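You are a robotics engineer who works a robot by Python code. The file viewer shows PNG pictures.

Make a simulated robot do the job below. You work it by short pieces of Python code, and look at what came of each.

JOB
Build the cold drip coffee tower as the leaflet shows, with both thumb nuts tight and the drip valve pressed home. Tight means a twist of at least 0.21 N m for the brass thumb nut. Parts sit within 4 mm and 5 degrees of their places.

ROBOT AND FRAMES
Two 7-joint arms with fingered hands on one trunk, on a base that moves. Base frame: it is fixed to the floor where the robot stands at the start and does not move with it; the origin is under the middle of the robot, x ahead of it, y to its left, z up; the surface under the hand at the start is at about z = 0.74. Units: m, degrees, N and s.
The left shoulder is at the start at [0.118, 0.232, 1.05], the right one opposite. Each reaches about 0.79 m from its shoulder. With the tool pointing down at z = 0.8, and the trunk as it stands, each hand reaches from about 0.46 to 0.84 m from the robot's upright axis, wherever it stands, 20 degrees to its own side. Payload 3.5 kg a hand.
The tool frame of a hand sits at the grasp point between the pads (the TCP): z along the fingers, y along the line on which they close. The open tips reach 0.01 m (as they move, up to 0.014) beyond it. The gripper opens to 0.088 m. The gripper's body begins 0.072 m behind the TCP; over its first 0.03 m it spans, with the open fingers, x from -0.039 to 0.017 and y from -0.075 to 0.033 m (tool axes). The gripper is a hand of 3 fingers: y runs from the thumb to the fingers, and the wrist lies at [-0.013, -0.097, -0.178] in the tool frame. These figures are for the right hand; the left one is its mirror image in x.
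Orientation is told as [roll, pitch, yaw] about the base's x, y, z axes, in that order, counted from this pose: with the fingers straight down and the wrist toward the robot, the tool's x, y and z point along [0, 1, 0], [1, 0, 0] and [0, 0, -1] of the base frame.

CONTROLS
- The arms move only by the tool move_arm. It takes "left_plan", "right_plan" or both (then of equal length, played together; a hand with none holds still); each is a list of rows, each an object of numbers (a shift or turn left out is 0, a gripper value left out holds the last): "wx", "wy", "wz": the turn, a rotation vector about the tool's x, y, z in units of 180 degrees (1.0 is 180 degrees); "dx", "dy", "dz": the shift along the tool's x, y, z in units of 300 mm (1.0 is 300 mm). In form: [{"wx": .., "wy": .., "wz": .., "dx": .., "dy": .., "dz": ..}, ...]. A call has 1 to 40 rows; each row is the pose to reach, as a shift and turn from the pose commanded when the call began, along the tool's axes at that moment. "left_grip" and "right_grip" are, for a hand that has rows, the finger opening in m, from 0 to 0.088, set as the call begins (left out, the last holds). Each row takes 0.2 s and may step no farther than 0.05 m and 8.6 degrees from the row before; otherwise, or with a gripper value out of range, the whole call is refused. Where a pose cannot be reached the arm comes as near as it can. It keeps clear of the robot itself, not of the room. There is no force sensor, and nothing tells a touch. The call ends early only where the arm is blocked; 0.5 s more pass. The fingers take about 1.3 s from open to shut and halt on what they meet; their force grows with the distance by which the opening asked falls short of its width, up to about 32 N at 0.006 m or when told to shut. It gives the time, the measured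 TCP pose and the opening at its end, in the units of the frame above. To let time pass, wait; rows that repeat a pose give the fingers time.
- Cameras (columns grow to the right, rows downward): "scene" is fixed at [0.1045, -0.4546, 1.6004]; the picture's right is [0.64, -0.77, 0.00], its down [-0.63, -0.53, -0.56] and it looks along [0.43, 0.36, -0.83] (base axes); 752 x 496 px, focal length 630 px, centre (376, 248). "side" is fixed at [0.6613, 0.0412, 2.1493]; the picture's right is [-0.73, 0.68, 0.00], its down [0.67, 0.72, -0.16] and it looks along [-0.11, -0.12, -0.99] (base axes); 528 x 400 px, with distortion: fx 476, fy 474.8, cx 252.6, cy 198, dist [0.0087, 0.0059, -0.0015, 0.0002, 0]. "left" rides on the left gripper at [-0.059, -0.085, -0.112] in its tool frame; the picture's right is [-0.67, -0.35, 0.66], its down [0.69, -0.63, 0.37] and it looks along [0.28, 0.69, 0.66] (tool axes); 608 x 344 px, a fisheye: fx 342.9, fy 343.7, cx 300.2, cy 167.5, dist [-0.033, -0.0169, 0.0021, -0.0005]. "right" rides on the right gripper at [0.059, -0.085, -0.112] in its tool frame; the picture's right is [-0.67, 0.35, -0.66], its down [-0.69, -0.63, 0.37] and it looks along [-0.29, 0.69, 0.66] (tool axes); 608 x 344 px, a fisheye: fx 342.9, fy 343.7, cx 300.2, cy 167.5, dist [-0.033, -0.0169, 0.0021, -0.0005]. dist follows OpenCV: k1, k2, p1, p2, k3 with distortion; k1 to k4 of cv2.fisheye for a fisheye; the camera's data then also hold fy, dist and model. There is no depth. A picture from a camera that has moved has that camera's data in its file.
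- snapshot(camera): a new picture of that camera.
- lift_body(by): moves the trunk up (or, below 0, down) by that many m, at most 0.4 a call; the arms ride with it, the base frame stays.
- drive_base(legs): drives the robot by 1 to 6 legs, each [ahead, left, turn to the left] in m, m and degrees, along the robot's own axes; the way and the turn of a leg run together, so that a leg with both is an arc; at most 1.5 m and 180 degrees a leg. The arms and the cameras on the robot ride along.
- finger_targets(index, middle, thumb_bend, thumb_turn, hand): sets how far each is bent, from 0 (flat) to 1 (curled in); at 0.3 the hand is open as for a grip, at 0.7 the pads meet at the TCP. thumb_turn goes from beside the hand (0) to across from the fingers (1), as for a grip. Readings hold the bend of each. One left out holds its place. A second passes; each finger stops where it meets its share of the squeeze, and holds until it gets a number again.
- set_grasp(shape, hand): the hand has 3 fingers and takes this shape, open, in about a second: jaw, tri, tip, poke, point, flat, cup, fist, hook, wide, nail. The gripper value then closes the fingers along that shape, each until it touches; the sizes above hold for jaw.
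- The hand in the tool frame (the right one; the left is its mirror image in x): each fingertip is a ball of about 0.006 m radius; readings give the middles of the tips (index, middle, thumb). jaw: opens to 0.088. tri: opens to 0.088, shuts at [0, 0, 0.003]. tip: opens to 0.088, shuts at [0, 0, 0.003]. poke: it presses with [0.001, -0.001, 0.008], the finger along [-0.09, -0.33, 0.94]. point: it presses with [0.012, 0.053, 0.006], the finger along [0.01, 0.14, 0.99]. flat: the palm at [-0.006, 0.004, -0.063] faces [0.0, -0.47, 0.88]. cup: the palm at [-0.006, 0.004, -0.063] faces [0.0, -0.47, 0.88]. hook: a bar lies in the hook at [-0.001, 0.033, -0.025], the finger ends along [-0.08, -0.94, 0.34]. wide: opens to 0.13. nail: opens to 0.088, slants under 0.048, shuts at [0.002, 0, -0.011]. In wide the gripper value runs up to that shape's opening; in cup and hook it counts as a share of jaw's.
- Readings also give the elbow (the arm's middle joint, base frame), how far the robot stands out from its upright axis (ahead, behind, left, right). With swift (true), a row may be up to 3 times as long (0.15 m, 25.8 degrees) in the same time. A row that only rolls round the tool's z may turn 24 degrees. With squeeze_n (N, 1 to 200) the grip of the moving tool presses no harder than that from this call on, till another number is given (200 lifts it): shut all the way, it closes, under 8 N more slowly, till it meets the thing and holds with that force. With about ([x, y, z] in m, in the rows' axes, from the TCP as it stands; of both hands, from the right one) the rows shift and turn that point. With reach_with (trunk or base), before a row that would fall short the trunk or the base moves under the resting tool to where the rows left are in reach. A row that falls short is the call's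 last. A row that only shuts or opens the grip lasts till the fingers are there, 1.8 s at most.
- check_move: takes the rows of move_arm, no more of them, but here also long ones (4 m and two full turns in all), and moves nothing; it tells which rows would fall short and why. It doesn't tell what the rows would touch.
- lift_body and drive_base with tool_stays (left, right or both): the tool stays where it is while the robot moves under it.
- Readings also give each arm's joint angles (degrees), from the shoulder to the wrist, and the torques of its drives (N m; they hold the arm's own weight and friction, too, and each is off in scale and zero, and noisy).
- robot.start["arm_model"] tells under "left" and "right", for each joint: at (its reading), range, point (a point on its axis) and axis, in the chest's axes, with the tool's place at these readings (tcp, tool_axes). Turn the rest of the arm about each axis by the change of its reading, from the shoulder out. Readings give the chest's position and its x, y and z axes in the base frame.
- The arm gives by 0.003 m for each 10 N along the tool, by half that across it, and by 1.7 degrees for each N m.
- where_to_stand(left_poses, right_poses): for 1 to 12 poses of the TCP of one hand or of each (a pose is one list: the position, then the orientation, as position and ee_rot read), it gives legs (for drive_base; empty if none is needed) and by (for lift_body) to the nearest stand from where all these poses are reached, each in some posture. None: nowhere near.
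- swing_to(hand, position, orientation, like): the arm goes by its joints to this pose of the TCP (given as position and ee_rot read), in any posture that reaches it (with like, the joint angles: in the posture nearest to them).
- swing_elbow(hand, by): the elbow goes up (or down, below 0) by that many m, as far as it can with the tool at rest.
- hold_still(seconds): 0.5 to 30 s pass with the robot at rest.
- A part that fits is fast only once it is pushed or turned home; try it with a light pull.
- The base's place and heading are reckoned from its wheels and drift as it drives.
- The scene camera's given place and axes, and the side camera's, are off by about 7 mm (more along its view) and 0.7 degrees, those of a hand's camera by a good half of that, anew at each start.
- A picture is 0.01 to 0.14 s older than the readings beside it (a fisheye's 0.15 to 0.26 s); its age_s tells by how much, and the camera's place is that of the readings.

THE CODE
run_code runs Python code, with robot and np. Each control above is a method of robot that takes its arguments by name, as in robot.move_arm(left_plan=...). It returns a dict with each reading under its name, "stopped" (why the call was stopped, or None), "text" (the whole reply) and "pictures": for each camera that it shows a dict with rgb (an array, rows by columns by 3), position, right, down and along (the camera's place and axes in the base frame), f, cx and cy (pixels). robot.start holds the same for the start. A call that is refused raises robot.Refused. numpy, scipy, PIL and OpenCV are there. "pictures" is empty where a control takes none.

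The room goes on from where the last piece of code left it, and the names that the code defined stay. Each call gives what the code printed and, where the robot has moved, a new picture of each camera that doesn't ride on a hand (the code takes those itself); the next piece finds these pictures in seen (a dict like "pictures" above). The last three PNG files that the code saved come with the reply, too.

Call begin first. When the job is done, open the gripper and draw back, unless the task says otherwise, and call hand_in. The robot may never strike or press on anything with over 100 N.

Request:
begin()

```text
The code runs in /workdir/runs/start0.
t: 0.0
left_position: [0.5592, 0.0123, 1.0777]
left_ee_rot: [0.1, 0.1, 0.0]
left_finger_gap: 0.0876
left_shape: jaw
left_bend: [0.3, 0.3, 0.3, 0.97]
left_fingertips: [[-0.0048, 0.0492, 0.0017], [0.009, 0.0503, 0.0028], [-0.0001, -0.0501, 0.0003]]
left_joint angles: [115.6, 39.6, -52.1, 92.1, 117.2, -133.8, 120.0]
left_joint torques: [16.38, 3.3, 4.06, -2.14, -0.61, 0.04, 0.02]
left_elbow: [0.4073, 0.2809, 1.1335]
right_position: [0.4295, -0.3629, 1.0591]
right_ee_rot: [0.1, 0.1, 0.0]
right_finger_gap: 0.0875
right_shape: jaw
right_bend: [0.3, 0.3, 0.3, 0.97]
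right_fingertips: [[0.0049, 0.0497, 0.0023], [-0.0088, 0.0499, 0.003], [0.0007, -0.0497, 0.0009]]
right_joint angles: [8.8, 99.7, 48.1, 120.8, 130.8, -109.4, 74.7]
right_joint torques: [4.53, 7.82, 4.33, -0.17, -0.3, 0.01, -0.04]
right_elbow: [0.1389, -0.5312, 1.0939]
trunk travel left (down, up): [-0.125, 0.33]
robot x, y, heading: [0.0005, -0.0039, 0.1]
stands out: [0.625, 0.238, 0.346, 0.602]
chest position: [0.0582, -0.0001, 1.0386]
chest axes: [[0.9585, 0.0004, -0.2851], [0.0, 1.0, 0.0014], [0.2851, -0.0013, 0.9585]]
at 0 s; pictures: scene, side
```

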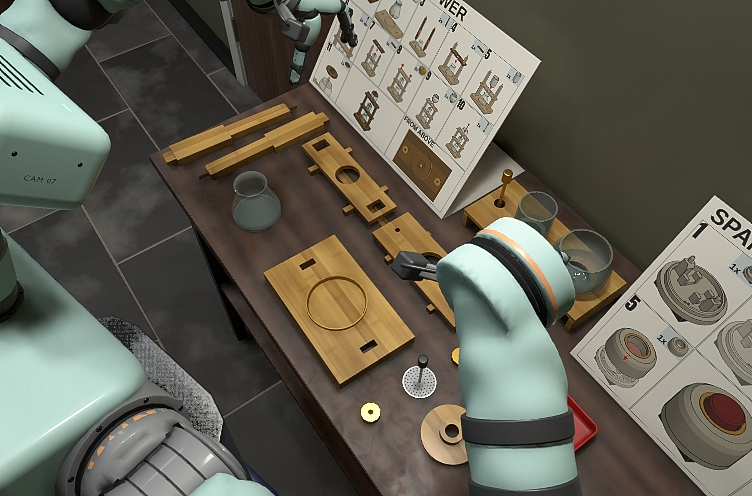

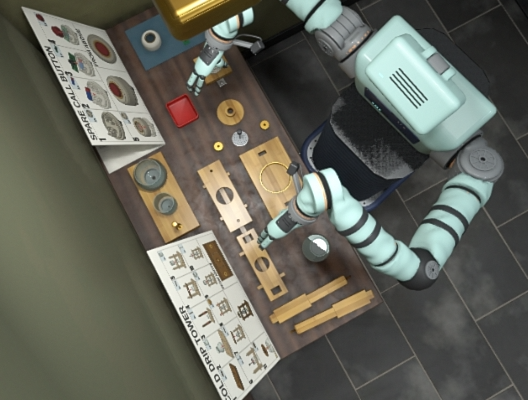

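```python
from PIL import Image
import cv2, json
print(robot.start.keys())
for k,v in robot.start.items():
    if k not in ('pictures','text'): print(k, v)
for k,p in robot.start['pictures'].items():
    print(k,{a:b for a,b in p.items() if a!='rgb'})
def save(rgb,name,scale=1,box=None):
    im=Image.fromarray(rgb)
    if box: im=im.crop(box)
    if scale!=1: im=im.resize((int(im.width*scale),int(im.height*scale)),Image.LANCZOS)
    im.save(name)
save(robot.start['pictures']['scene']['rgb'],'a.png',4,(290,0,560,230))
r=robot.snapshot(camera='left'); print(r.keys()); save(r['pictures']['left']['rgb'],'l.png',2)
print({a:b for a,b in r['pictures']['left'].items() if a!='rgb'})
r=robot.snapshot(camera='right'); save(r['pictures']['right']['rgb'],'r.png',2)
```

```text
dict_keys(['stopped', 'text', 't', 'left_position', 'left_ee_rot', 'left_finger_gap', 'left_shape', 'left_bend', 'left_fingertips', 'left_joint angles', 'left_joint torques', 'left_elbow', 'right_position', 'right_ee_rot', 'right_finger_gap', 'right_shape', 'right_bend', 'right_fingertips', 'right_joint angles', 'right_joint torques', 'right_elbow', 'trunk travel left (down, up)', 'robot x, y, heading', 'stands out', 'chest position', 'chest axes', 'pictures', 'arm_model'])
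stopped None
t 0.0
left_position [0.5592, 0.0123, 1.0777]
left_ee_rot [0.1, 0.1, 0.0]
left_finger_gap 0.0876
left_shape jaw
left_bend [0.3, 0.3, 0.3, 0.97]
left_fingertips [[-0.0048, 0.0492, 0.0017], [0.009, 0.0503, 0.0028], [-0.0001, -0.0501, 0.0003]]
left_joint angles [115.6, 39.6, -52.1, 92.1, 117.2, -133.8, 120.0]
left_joint torques [16.38, 3.3, 4.06, -2.14, -0.61, 0.04, 0.02]
left_elbow [0.4073, 0.2809, 1.1335]
right_position [0.4295, -0.3629, 1.0591]
right_ee_rot [0.1, 0.1, 0.0]
right_finger_gap 0.0875
right_shape jaw
right_bend [0.3, 0.3, 0.3, 0.97]
right_fingertips [[0.0049, 0.0497, 0.0023], [-0.0088, 0.0499, 0.003], [0.0007, -0.0497, 0.0009]]
right_joint angles [8.8, 99.7, 48.1, 120.8, 130.8, -109.4, 74.7]
right_joint torques [4.53, 7.82, 4.33, -0.17, -0.3, 0.01, -0.04]
right_elbow [0.1389, -0.5312, 1.0939]
trunk travel left (down, up) [-0.125, 0.33]
robot x, y, heading [0.0005, -0.0039, 0.1]
stands out [0.625, 0.238, 0.346, 0.602]
chest position [0.0582, -0.0001, 1.0386]
chest axes [[0.9585, 0.0004, -0.2851], [0.0, 1.0, 0.0014], [0.2851, -0.0013, 0.9585]]
arm_model {'left': {'at': [115.62, 39.63, -52.12, 92.1, 117.21, -133.82, 119.99], 'range': [[-66.0, 170.0], [-23.0, 147.0], [-147.0, 147.0], [2.0, 144.0], [-164.0, 164.0], [-164.0, 164.0], [-172.0, 172.0]], 'point': [[0.0358, 0.1744, 0.0001], [0.0537, 0.2334, 0.0274], [0.1288, 0.2557, 0.0723], [0.3042, 0.2818, 0.1899], [0.3258, 0.205, 0.2431], [0.3207, 0.0287, 0.3249], [0.365, 0.0287, 0.2923]], 'axis': [[0.0008, -0.9557, -0.2943], [-0.4358, -0.2652, 0.8601], [-0.8316, -0.2469, -0.4975], [0.5554, -0.363, -0.7482], [0.0263, 0.9069, -0.4205], [-0.8469, 0.4327, -0.3093], [-0.8062, 0.0011, 0.5917]], 'slides': [False, False, False, False, False, False, False], 'tcp': [0.4646, 0.0158, 0.1825], 'tool_axes': [[0.0003,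 1.0, -0.0015], [0.9577, 0.0002, 0.2877], [0.2877, -0.0015, -0.9577]]}, 'right': {'at': [8.76, 99.65, 48.1, 120.79, 130.85, -109.43, 74.7], 'range': [[-66.0, 170.0], [-23.0, 147.0], [-147.0, 147.0], [2.0, 144.0], [-164.0, 164.0], [-164.0, 164.0], [-172.0, 172.0]], 'point': [[0.0357, -0.1716, 0.0006], [0.0387, -0.2389, 0.0009], [0.0404, -0.3279, 0.0163], [0.0601, -0.5312, 0.0761], [0.1105, -0.4952, 0.1493], [0.1996, -0.3715, 0.27], [0.2439, -0.3716, 0.2375]], 'axis': [[-0.0015, -0.955, 0.2968], [-0.9878, -0.0448, -0.1492], [0.0189, -0.9852, 0.1705], [-0.8385, 0.0773, 0.5394], [0.4581, 0.636, 0.621], [0.8973, -0.2287, 0.3776], [0.8061, -0.0015, -0.5918]], 'slides': [False, False, False, False, False, False, False], 'tcp': [0.3435, -0.3592, 0.1276], 'tool_axes': [[0.0008, 1.0, -0.0016], [0.9577, -0.0003, 0.2876], [0.2876, -0.0017, -0.9577]]}}
scene {'position': array([ 0.1045, -0.4546,  1.6004]), 'right': array([ 0.6406, -0.7678,  0.    ]), 'down': array([-0.6336, -0.5286, -0.565 ]), 'along': array([ 0.4338,  0.3619, -0.8251]), 'f': 630.4, 'cx': 376.0, 'cy': 248.0, 'age_s': 0.082}
right {'position': array([ 0.3422, -0.3038,  1.1699]), 'right': array([ 0.349 , -0.6694,  0.6557]), 'down': array([-0.6291, -0.6861, -0.3656]), 'along': array([ 0.6946, -0.2849, -0.6606]), 'f': 342.9, 'cx': 300.2, 'cy': 167.5, 'fy': 343.7, 'dist': array([-0.033 , -0.0169,  0.0021, -0.0005]), 'model': 'fisheye', 'age_s': 0.221}
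left {'position': array([ 0.477 , -0.0455,  1.1882]), 'right': array([-0.3499, -0.6691, -0.6557]), 'down': array([-0.6295,  0.6863, -0.3644]), 'along': array([ 0.6937,  0.2852, -0.6613]), 'f': 342.9, 'cx': 300.2, 'cy': 167.5, 'fy': 343.7, 'dist': array([-0.033 , -0.0169,  0.0021, -0.0005]), 'model': 'fisheye', 'age_s': 0.242}
side {'position': array([0.6613, 0.0412, 2.1493]), 'right': array([-0.7323,  0.681 ,  0.    ]), 'down': array([ 0.6724,  0.723 , -0.1584]), 'along': array([-0.1079, -0.116 , -0.9874]), 'f': 476.0, 'cx': 252.6, 'cy': 198.0, 'fy': 474.8, 'dist': array([ 0.0087,  0.0059, -0.0015,  0.0002,  0.    ]), 'model': 'radial', 'age_s': 0.103}
dict_keys(['stopped', 'text', 'taken', 'pictures'])
{'position': array([ 0.477 , -0.0455,  1.1882]), 'right': array([-0.3499, -0.6691, -0.6557]), 'down': array([-0.6295,  0.6863, -0.3644]), 'along': array([ 0.6937,  0.2852, -0.6613]), 'f': 342.9, 'cx': 300.2, 'cy': 167.5, 'fy': 343.7, 'dist': array([-0.033 , -0.0169,  0.0021, -0.0005]), 'model': 'fisheye', 'age_s': 0.242}
at 0 s; pictures: a.png, l.png, r.png
```

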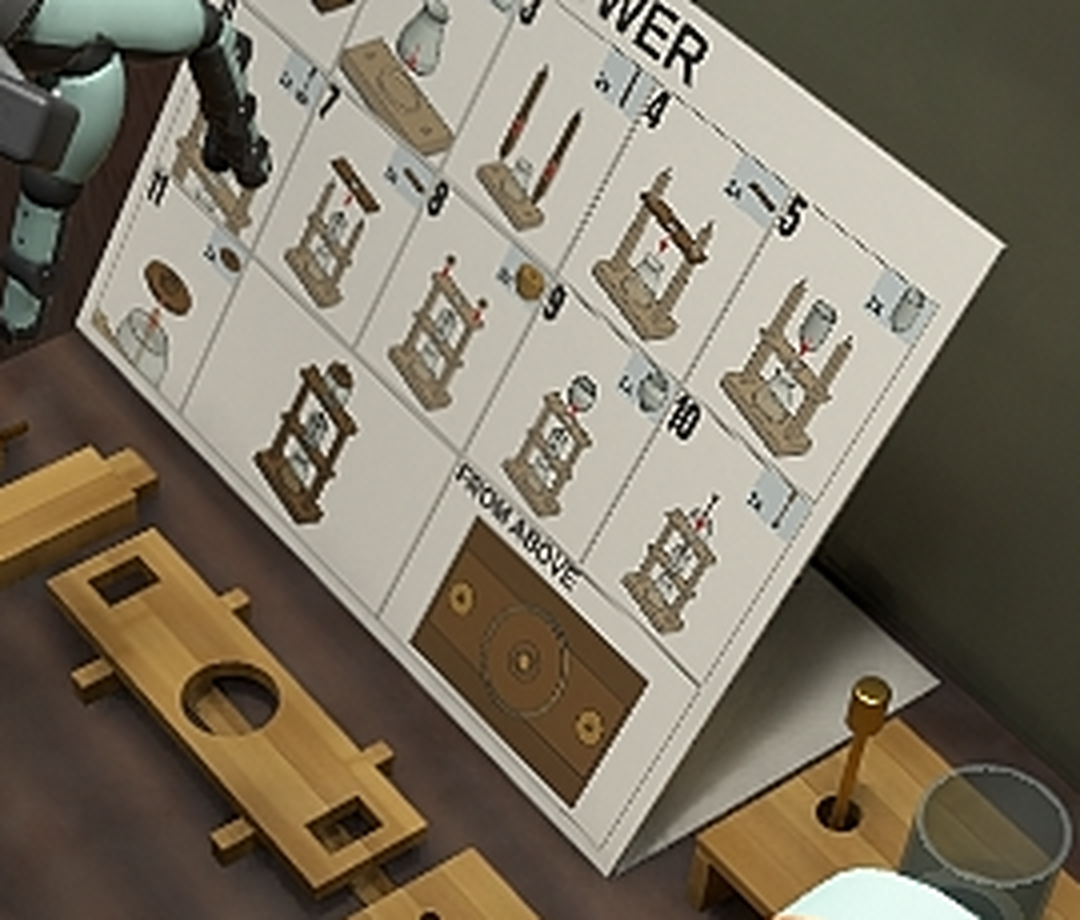

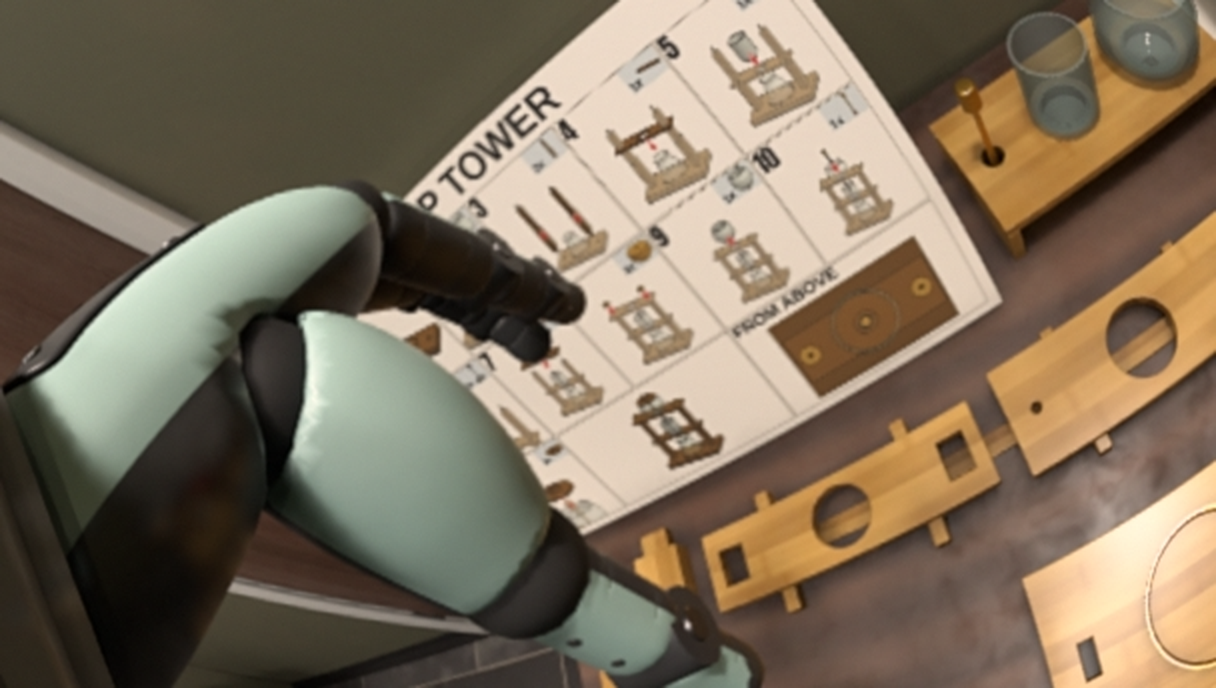

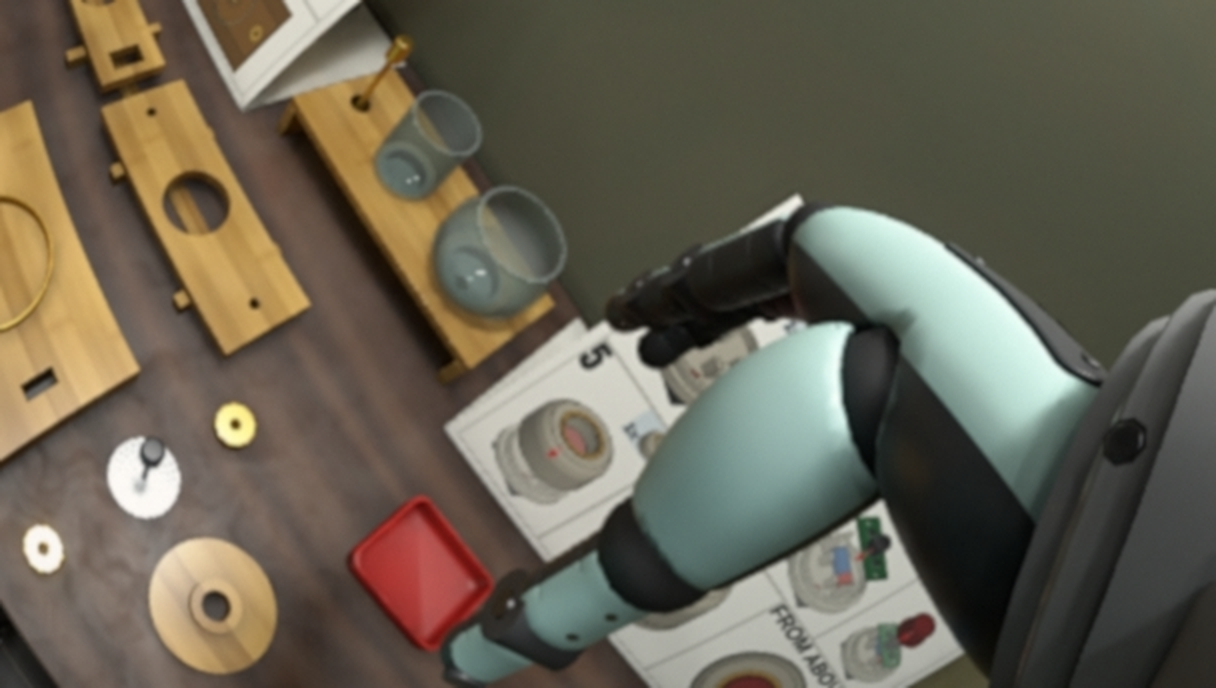

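```python
lib = r'''
import numpy as np, cv2
from PIL import Image, ImageDraw
from scipy.spatial.transform import Rotation as Rot
np.set_printoptions(precision=4,suppress=True)
R0=np.array([[0,1,0],[1,0,0],[0,0,-1.]]).T
def rpy2R(rpy): return Rot.from_euler('xyz',rpy,degrees=True).as_matrix()@R0
def R2rpy(R): return Rot.from_matrix(R@R0.T).as_euler('xyz',degrees=True)
def rv(v): return Rot.from_rotvec(np.radians(np.array(v,float))).as_matrix()
def Rz(a): return rv([0,0,a])
def Ry(a): return rv([0,a,0])
def Rx(a): return rv([a,0,0])
def unit(v): v=np.array(v,float); return v/np.linalg.norm(v)
def save(rgb,name,scale=1,box=None):
    im=Image.fromarray(rgb)
    if box: im=im.crop(box)
    if scale!=1: im=im.resize((int(im.width*scale),int(im.height*scale)),Image.BICUBIC)
    im.save(name)
def camR(p): return np.array([p['right'],p['down'],p['along']])
def proj(p,P):
    P=np.asarray(P,float); sh=P.shape[:-1]
    c=(P.reshape(-1,3)-p['position'])@camR(p).T
    fx=p['f']; fy=p.get('fy',fx); m=p.get('model')
    if m=='fisheye':
        r=np.hypot(c[:,0],c[:,1]); th=np.arctan2(r,c[:,2]); k=p['dist']
        td=th*(1+k[0]*th**2+k[1]*th**4+k[2]*th**6+k[3]*th**8)
        td=np.where(th>1.45,10,td)
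        s=td/np.maximum(r,1e-9); x=c[:,0]*s; y=c[:,1]*s
    else:
        z=np.maximum(c[:,2],1e-6); x=c[:,0]/z; y=c[:,1]/z
        if m=='radial':
            k1,k2,p1,p2,k3=p['dist']; r2=x*x+y*y; g=1+k1*r2+k2*r2**2+k3*r2**3
            x,y=x*g+2*p1*x*y+p2*(r2+2*x*x), y*g+p1*(r2+2*y*y)+2*p2*x*y
    return np.stack([fx*x+p['cx'],fy*y+p['cy']],-1).reshape(sh+(2,))
def ray(p,uv):
    fx=p['f']; fy=p.get('fy',fx); m=p.get('model')
    x=(uv[0]-p['cx'])/fx; y=(uv[1]-p['cy'])/fy
    if m=='fisheye':
        td=np.hypot(x,y); th=td; k=p['dist']
        for i in range(30): th=td/(1+k[0]*th**2+k[1]*th**4+k[2]*th**6+k[3]*th**8)
        s=np.sin(th)/max(td,1e-9); d=np.array([x*s,y*s,np.cos(th)])
    elif m=='radial':
        u=cv2.undistortPoints(np.array([[[x,y]]]),np.eye(3),np.array(p['dist']))[0,0]; d=np.array([u[0],u[1],1])
    else: d=np.array([x,y,1.])
    return unit(camR(p).T@d)
def onz(p,uv,z):
    d=ray(p,uv); return p['position']+d*(z-p['position'][2])/d[2]
def tri(obs):
    A=np.zeros((3,3)); b=np.zeros(3)
    for p,uv in obs:
        d=ray(p,uv); M=np.eye(3)-np.outer(d,d); A+=M; b+=M@p['position']
    X=np.linalg.solve(A,b)
    return X,[np.round(proj(p,X)-uv,1) for p,uv in obs]
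def planeview(p,o,ex,ey,w,h,res):
    nx=int(round(w/res)); ny=int(round(h/res))
    a,b=np.meshgrid((np.arange(nx)+.5)*res,(np.arange(ny)+.5)*res)
    P=np.array(o)+a[...,None]*np.array(ex)+b[...,None]*np.array(ey)
    uv=proj(p,P).astype(np.float32)
    return cv2.remap(p['rgb'],uv[...,0],uv[...,1],cv2.INTER_CUBIC)
def ortho(p,z,xr,yr,res=0.001,grid=0.05,name=None,marks=()):
    # picture up = +x, picture left = +y
    im=planeview(p,[xr[1],yr[1],z],[0,-1,0],[-1,0,0],yr[1]-yr[0],xr[1]-xr[0],res).copy()
    if grid:
        ov=im.copy()
        for x in np.arange(np.ceil(xr[0]/grid-1e-6)*grid,xr[1]+1e-9,grid):
            v=int(round((xr[1]-x)/res)); cv2.line(ov,(0,v),(im.shape[1],v),(0,255,255),1); cv2.putText(im,'%.2f'%x,(2,v-2),0,0.4,(255,255,0),1); cv2.putText(ov,'%.2f'%x,(2,v-2),0,0.4,(255,255,0),1)
        for y in np.arange(np.ceil(yr[0]/grid-1e-6)*grid,yr[1]+1e-9,grid):
            u=int(round((yr[1]-y)/res)); cv2.line(ov,(u,0),(u,im.shape[0]),(0,255,255),1); cv2.putText(im,'%.2f'%y,(u+2,12),0,0.4,(255,255,0),1); cv2.putText(ov,'%.2f'%y,(u+2,12),0,0.4,(255,255,0),1)
        im=cv2.addWeighted(im,0.7,ov,0.3,0)
    for m in marks:
        cv2.drawMarker(im,(int(round((yr[1]-m[1])/res)),int(round((xr[1]-m[0])/res))),(255,0,0),cv2.MARKER_CROSS,10,1)
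    if name: Image.fromarray(im).save(name)
    return im
def undist(p,center=None,fov=80,size=900,up=(0,0,1),name=None):
    d=unit(np.array(center)-p['position']) if center is not None else p['along']
    r=unit(np.cross(d,up)); dn=np.cross(d,r); t=np.tan(np.radians(fov/2))
    im=planeview(p,p['position']+d-t*r-t*dn,r,dn,2*t,2*t,2*t/size)
    if name: Image.fromarray(im).save(name)
    return im
'''
open('lib.py','w').write(lib); exec(lib)
P0=robot.start['pictures']
ortho(P0['side'],0.75,(0.2,0.95),(-0.75,0.55),0.001,name='a.png')
ortho(P0['scene'],0.75,(0.2,0.95),(-0.75,0.55),0.001,name='b.png')
```

```text
at 0 s; pictures: a.png, b.png
```

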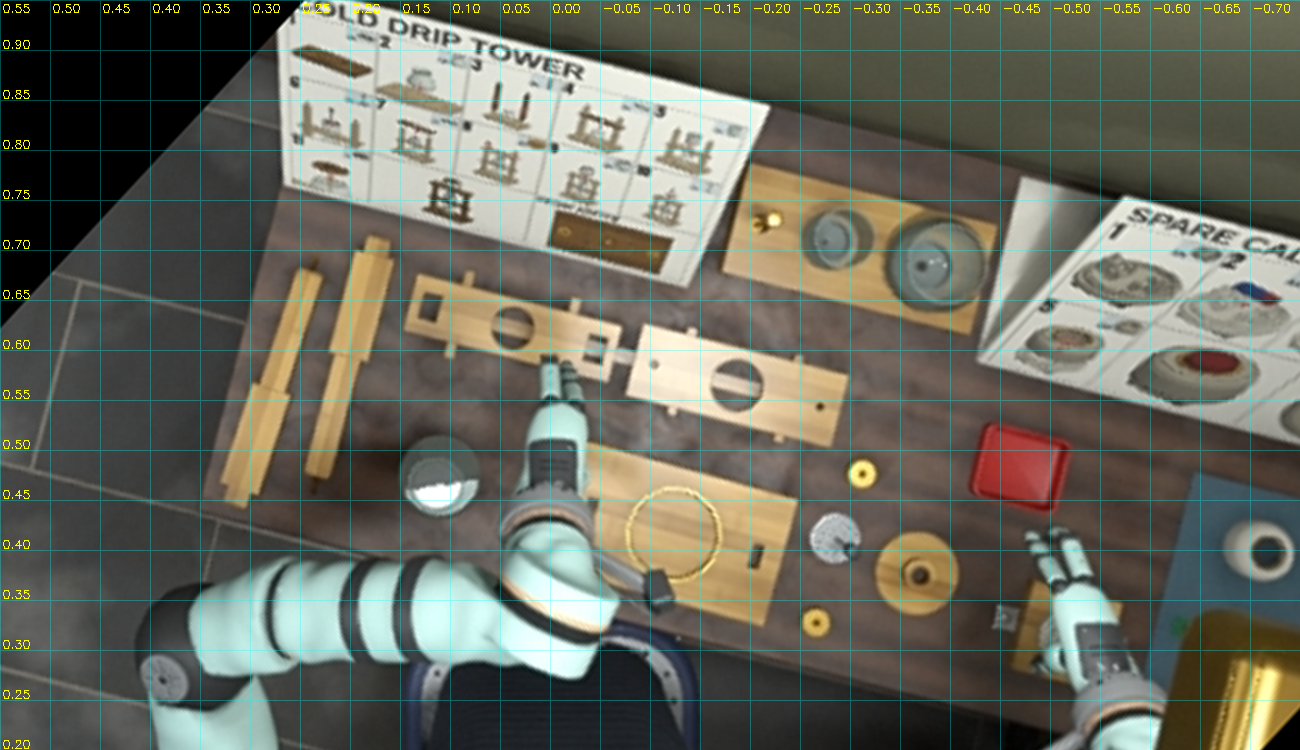

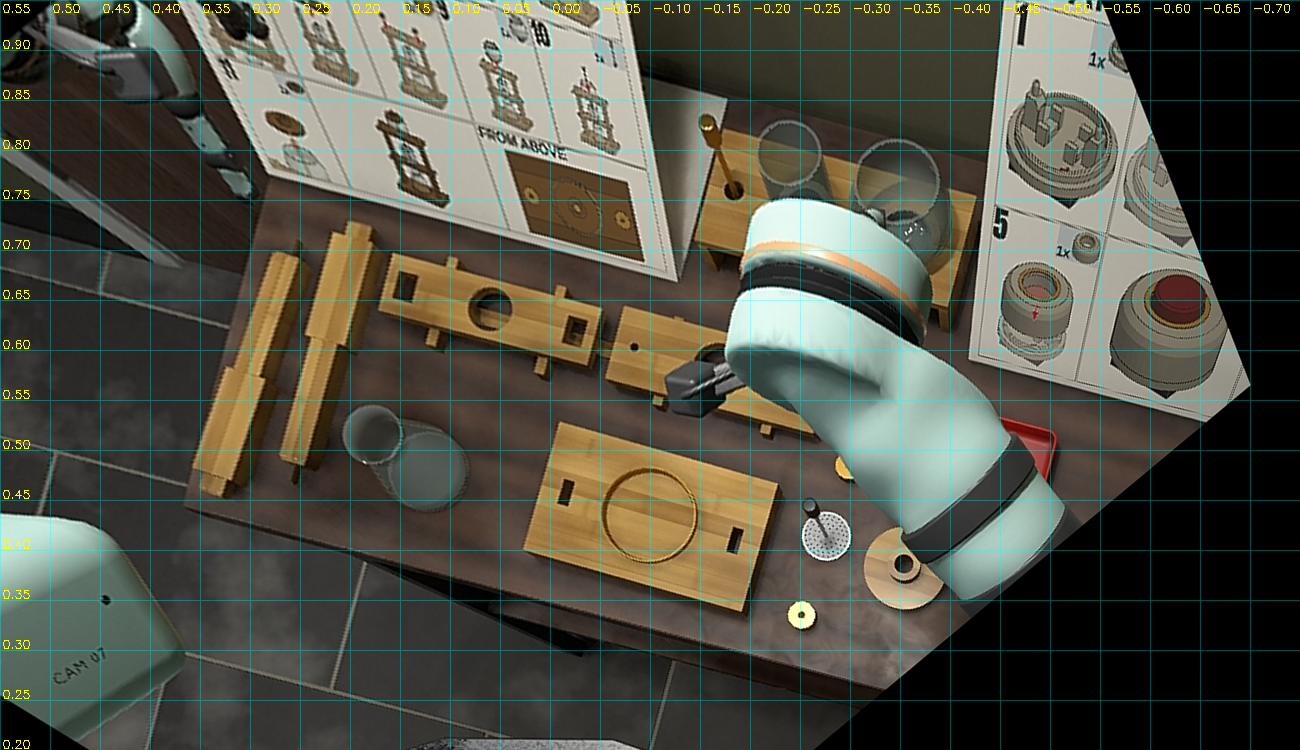

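```python
lib2 = r'''
S={'last':robot.start}
cmd={}
def meas(h): 
    r=S['last']; return np.array(r[h+'_position']),rpy2R(r[h+'_ee_rot'])
def sync(h=None):
    for k in ([h] if h else ['left','right']): cmd[k]=meas(k)
def upd(r):
    if 'left_position' in r: S['last']=r
    if r.get('stopped'): print('STOPPED:',r['stopped'])
    return r
def st(h):
    r=S['last']; p,R=meas(h); pc,Rc=cmd[h]
    print(h,'t',r['t'],'pos',p,'rpy',r[h+'_ee_rot'],'gap',r[h+'_finger_gap'],'err mm',np.round((p-pc)*1000,1),'deg',np.round(np.degrees(Rot.from_matrix(R@Rc.T).as_rotvec()),1))
    print('   q',r[h+'_joint angles'],'tq',r[h+'_joint torques'],'bend',r[h+'_bend'],'elbow',r[h+'_elbow'])
def row(base,p,R):
    p0,Rb=base
    d=Rb.T@(np.array(p)-p0)/0.3; w=Rot.from_matrix(Rb.T@R).as_rotvec()/np.pi
    return dict(dx=float(d[0]),dy=float(d[1]),dz=float(d[2]),wx=float(w[0]),wy=float(w[1]),wz=float(w[2]))
def interp(a,b,step=0.03,rstep=6,n=None):
    (p0,Ra),(p1,Rb)=a,b; p1=np.array(p1,float)
    w=Rot.from_matrix(Rb@Ra.T).as_rotvec()
    if n is None: n=max(1,int(np.ceil(np.linalg.norm(p1-p0)/step-1e-9)),int(np.ceil(np.degrees(np.linalg.norm(w))/rstep-1e-9)))
    return [(p0+(p1-p0)*(i+1)/n,Rot.from_rotvec(w*(i+1)/n).as_matrix()@Ra) for i in range(n)]
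def play(h,poses,grip=None,quiet=False,**kw):
    r=None
    for i in range(0,len(poses),40):
        ch=poses[i:i+40]; a={h+'_plan':[row(cmd[h],*q) for q in ch]}
        if grip is not None and i==0: a[h+'_grip']=float(grip)
        r=upd(robot.move_arm(**a,**kw))
        cmd[h]=ch[-1]
        if r.get('stopped'):
            print(r['text'][:600]); sync(h); break
    if not quiet: st(h)
    return r
def path(h,wps,step=0.03,rstep=6):
    cur=cmd[h]; out=[]
    for p,R in wps:
        R=cur[1] if R is None else R; p=cur[0] if p is None else np.array(p,float)
        out+=interp(cur,(p,R),step,rstep); cur=(p,R)
    return out
def go(h,p=None,R=None,grip=None,step=0.03,rstep=6,hold=0,quiet=False,**kw):
    ps=path(h,[(p,R)],step,rstep); return play(h,ps+[ps[-1]]*hold,grip,quiet,**kw)
def gow(h,wps,grip=None,step=0.03,rstep=6,hold=0,quiet=False,**kw):
    ps=path(h,wps,step,rstep); return play(h,ps+[ps[-1]]*hold,grip,quiet,**kw)
def rel(h,d,**kw): return go(h,cmd[h][0]+np.array(d,float),None,**kw)
def chk(h,wps,step=0.05,rstep=12):
    ps=path(h,wps,step,rstep)
    if len(ps)>40: ps=[ps[int(round(i))] for i in np.linspace(0,len(ps)-1,40)]
    r=robot.check_move(**{h+'_plan':[row(cmd[h],*q) for q in ps]}); print(r['text']); return r
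def grip(h,g,n=1,**kw): return play(h,[cmd[h]]*n,g,**kw)
def snap(c): return robot.snapshot(camera=c)['pictures'][c]
CAMP={'left':np.array([-0.059,-0.085,-0.112]),'right':np.array([0.059,-0.085,-0.112])}
'''
open('lib2.py','w').write(lib2); exec(lib2); sync()
save(P0['side']['rgb'],'a.png',4,(100,130,400,400))
print(tri([(P0['scene'],(541.5,61)),(P0['side'],(146.5,251))]))
print(tri([(P0['scene'],(442.5,219)),(P0['side'],(196,230))]))
print(tri([(P0['scene'],(309,81)),(P0['side'],(282,358))]))
```

```text
(array([ 0.8091, -0.1709,  1.0134]), [array([-0.6,  0. ]), array([-0.3, -0.1])])
(array([ 0.6812, -0.1481,  0.756 ]), [array([13.5, -1. ]), array([7.6, 1.1])])
(array([0.7601, 0.2651, 0.769 ]), [array([-0.9, -0. ]), array([-0.6, -0.1])])
at 0 s; pictures: a.png
```

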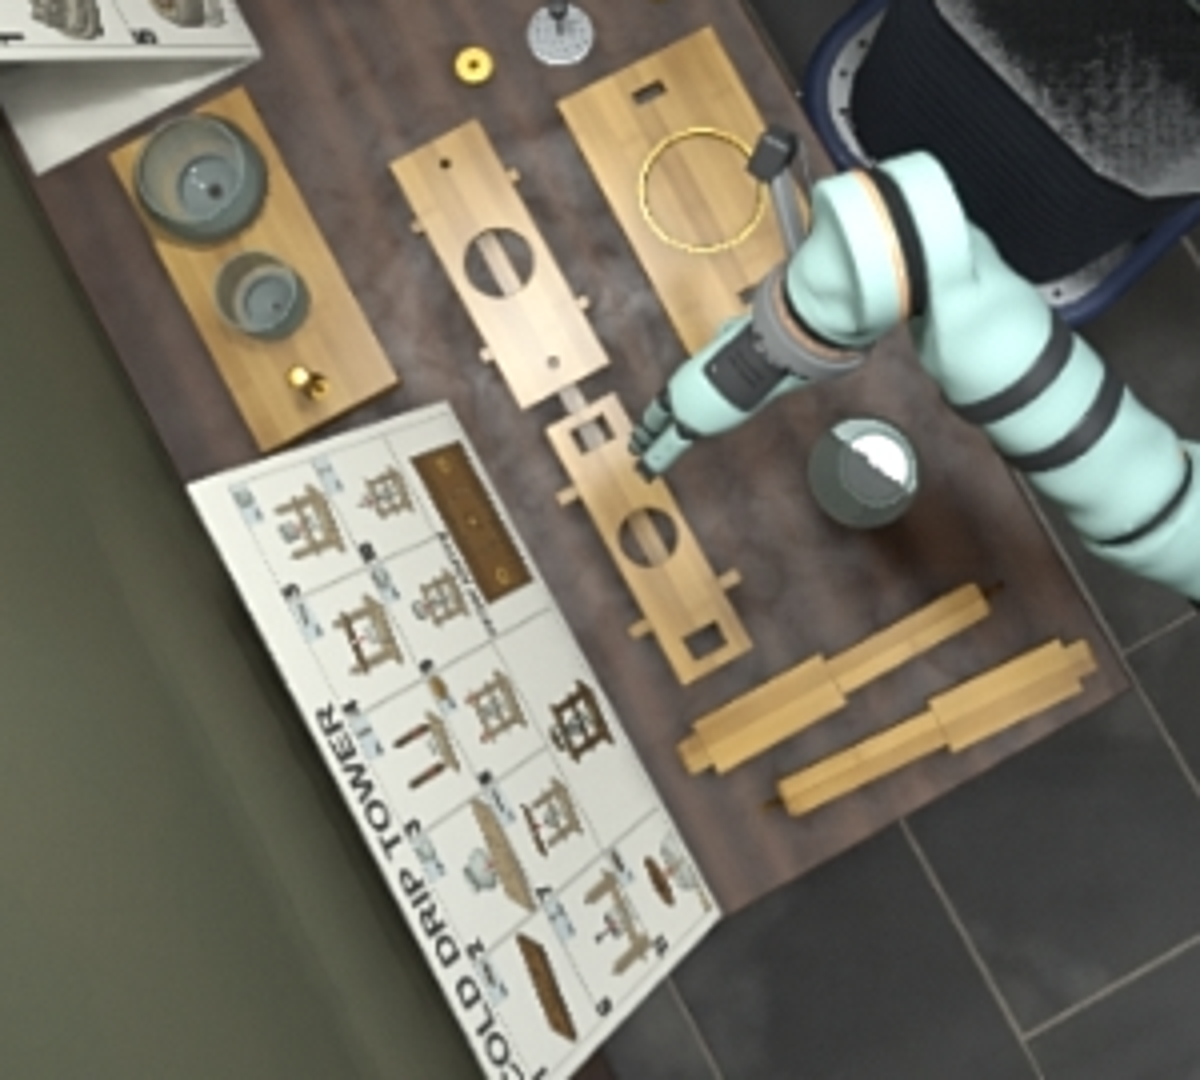

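```python
LO=np.array([0.809,-0.171,1.013]); Lx=unit([0.66-0.76,-0.135-0.265,0]); Ly=unit(np.array([0.66,-0.135,0.755])-LO); Ln=np.cross(Ly,Lx); print(Ln, Lx@Ly)
def leaf(p,name,u0=0,u1=0.42,v0=0,v1=0.31,res=0.0003):
    im=planeview(p,LO-Lx*0.415+Lx*u0+Ly*v0,Lx,Ly,u1-u0,v1-v0,res); Image.fromarray(im).save(name)
chk('left',[([0.66,0.33,1.05],rpy2R([0,-10,-14])),([0.68,0.33,0.95],rpy2R([0,-10,-14]))])
gow('left',[([0.66,0.33,1.05],rpy2R([0,-10,-14])),([0.68,0.33,0.95],rpy2R([0,-10,-14]))],hold=2)
p=snap('left'); save(p['rgb'],'l.png',2); leaf(p,'a.png')
```

```text
[-0.834   0.2085  0.5108] 0.004040891236091926
every row is in reach
left fingertips at the last pose, as now bent (base frame): [[0.726, 0.315, 0.958], [0.731, 0.328, 0.957], [0.633, 0.343, 0.941]]
left t 4.5 pos [0.6801 0.331  0.9525] rpy [-0.1, -10.1, -14.1] gap 0.0876 err mm [0.1 1.  2.5] deg [-0.1 -0.1 -0.1]
   q [64.9, 55.2, -6.4, 85.1, 85.1, -96.2, 34.5] tq [15.42, 7.27, 2.71, 1.29, -0.04, 0.58, 0.0] bend [0.3, 0.3, 0.3, 0.97] elbow [0.3277, 0.4339, 0.9538]
at 5 s; pictures: scene, side, l.png, a.png
```

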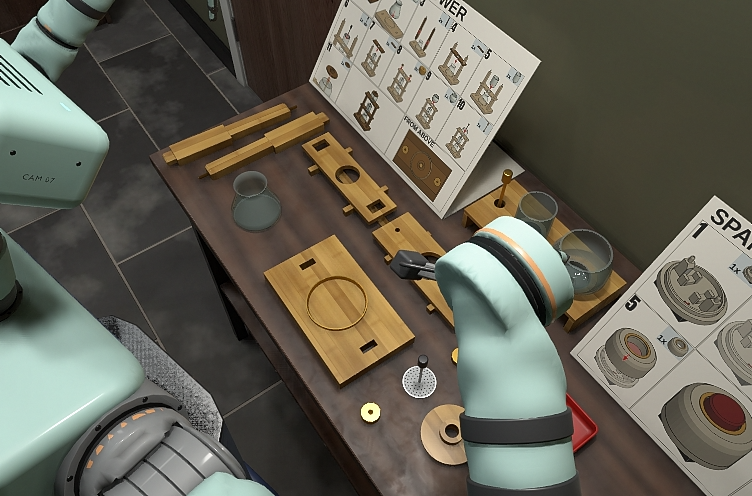

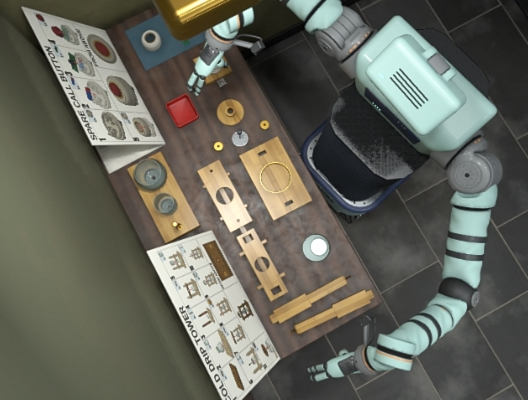

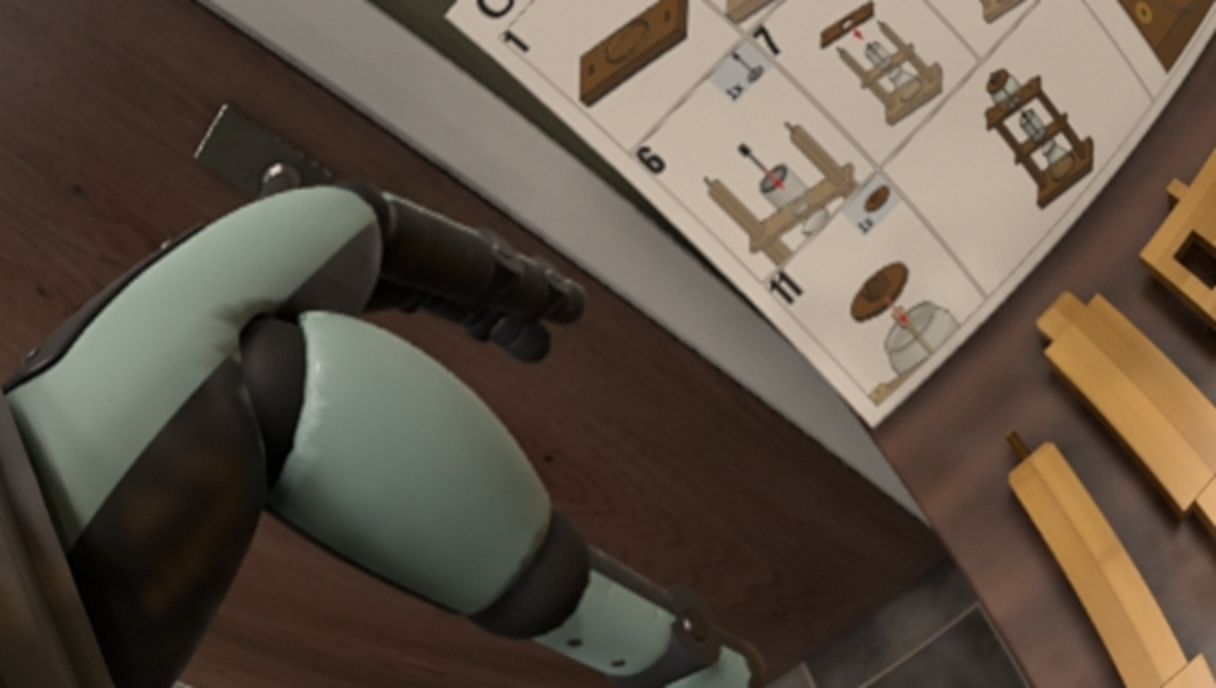

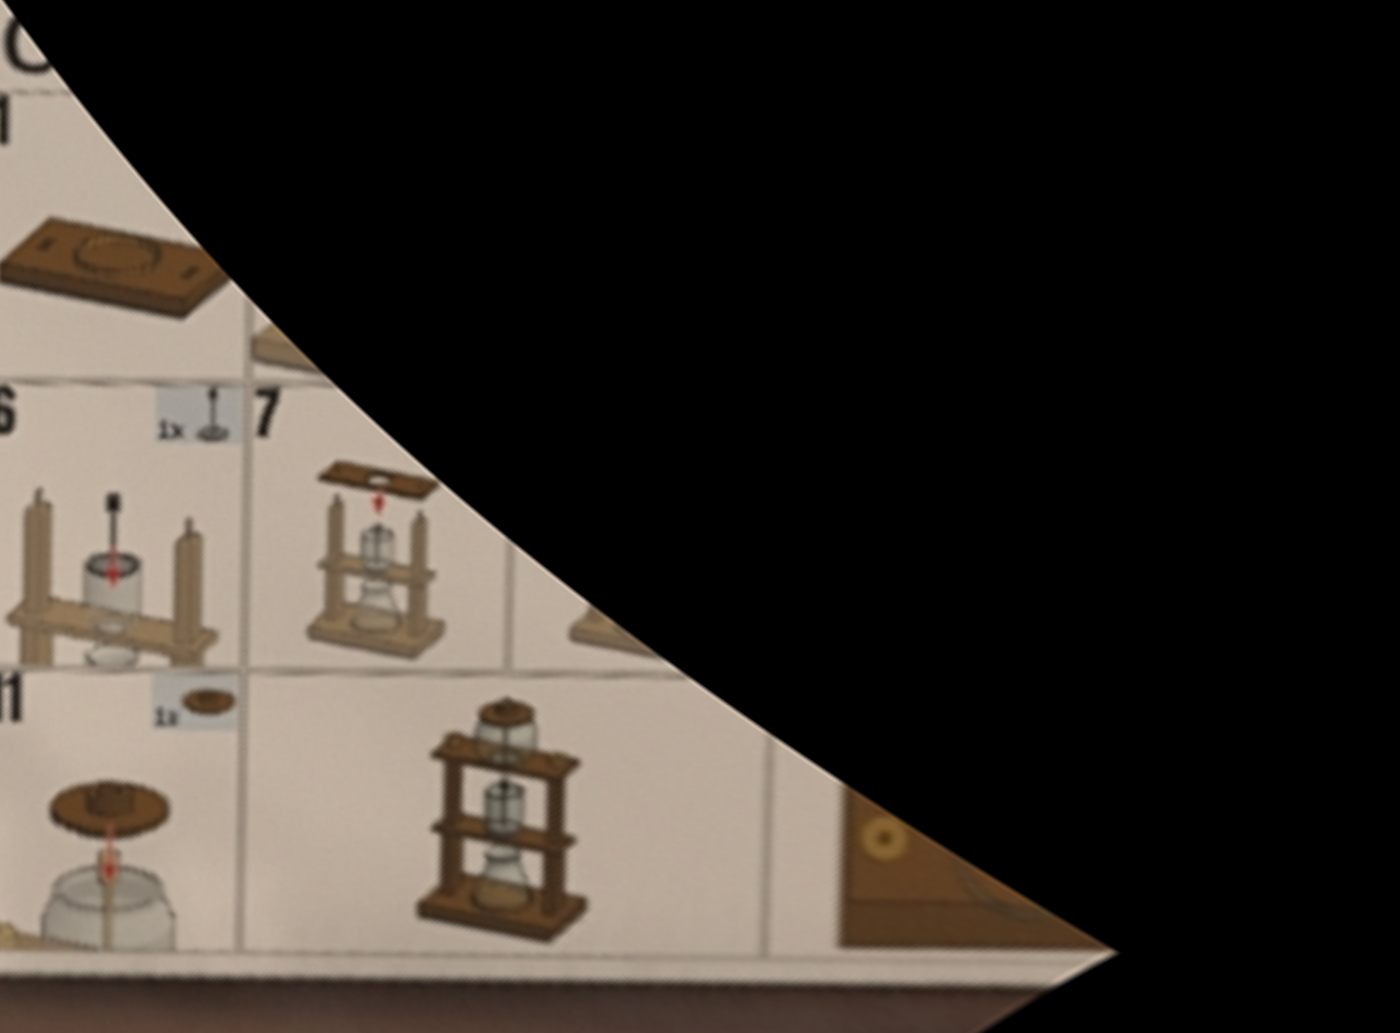

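```python
Rl=rpy2R([0,-10,-14])
go('left',[0.72,0.19,1.0],Rl,hold=2); p=snap('left'); leaf(p,'a.png',-0.01,0.42,0.0,0.31)
go('left',[0.69,0.06,1.0],Rl,hold=2); p=snap('left'); leaf(p,'b.png',-0.01,0.42,0.0,0.31)
go('left',[0.66,-0.02,0.98],Rl,hold=2); p=snap('left'); leaf(p,'c.png',-0.01,0.42,0.0,0.31)
```

```text
left t 6.5 pos [0.72   0.1909 1.002 ] rpy [0.0, -10.0, -14.0] gap 0.0876 err mm [0.  0.9 2. ] deg [0. 0. 0.]
   q [84.3, 42.3, -19.7, 77.4, 77.7, -101.3, 48.3] tq [17.78, 4.89, 2.61, 1.36, -0.28, 0.65, -0.05] bend [0.3, 0.3, 0.3, 0.97] elbow [0.3955, 0.3505, 0.9936]
left t 8.8 pos [0.691  0.0614 1.0015] rpy [0.0, -10.0, -14.1] gap 0.0876 err mm [1.  1.4 1.5] deg [ 0.   0.  -0.1]
   q [90.1, 31.4, -28.2, 81.6, 73.3, -107.8, 66.4] tq [19.47, 3.46, 2.98, 0.75, -0.35, 0.46, -0.05] bend [0.3, 0.3, 0.3, 0.97] elbow [0.4117, 0.2849, 1.0008]
left t 10.0 pos [ 0.6618 -0.02    0.9821] rpy [0.0, -10.1, -14.0] gap 0.0876 err mm [1.8 0.  2.1] deg [-0.  -0.1 -0. ]
   q [91.8, 22.6, -34.0, 82.4, 68.6, -110.3, 76.7] tq [18.41, 2.95, 3.29, 1.15, -0.38, 0.4, -0.08] bend [0.3, 0.3, 0.3, 0.97] elbow [0.4178, 0.2343, 0.9926]
at 10 s; pictures: scene, side, a.png, b.png, c.png
```

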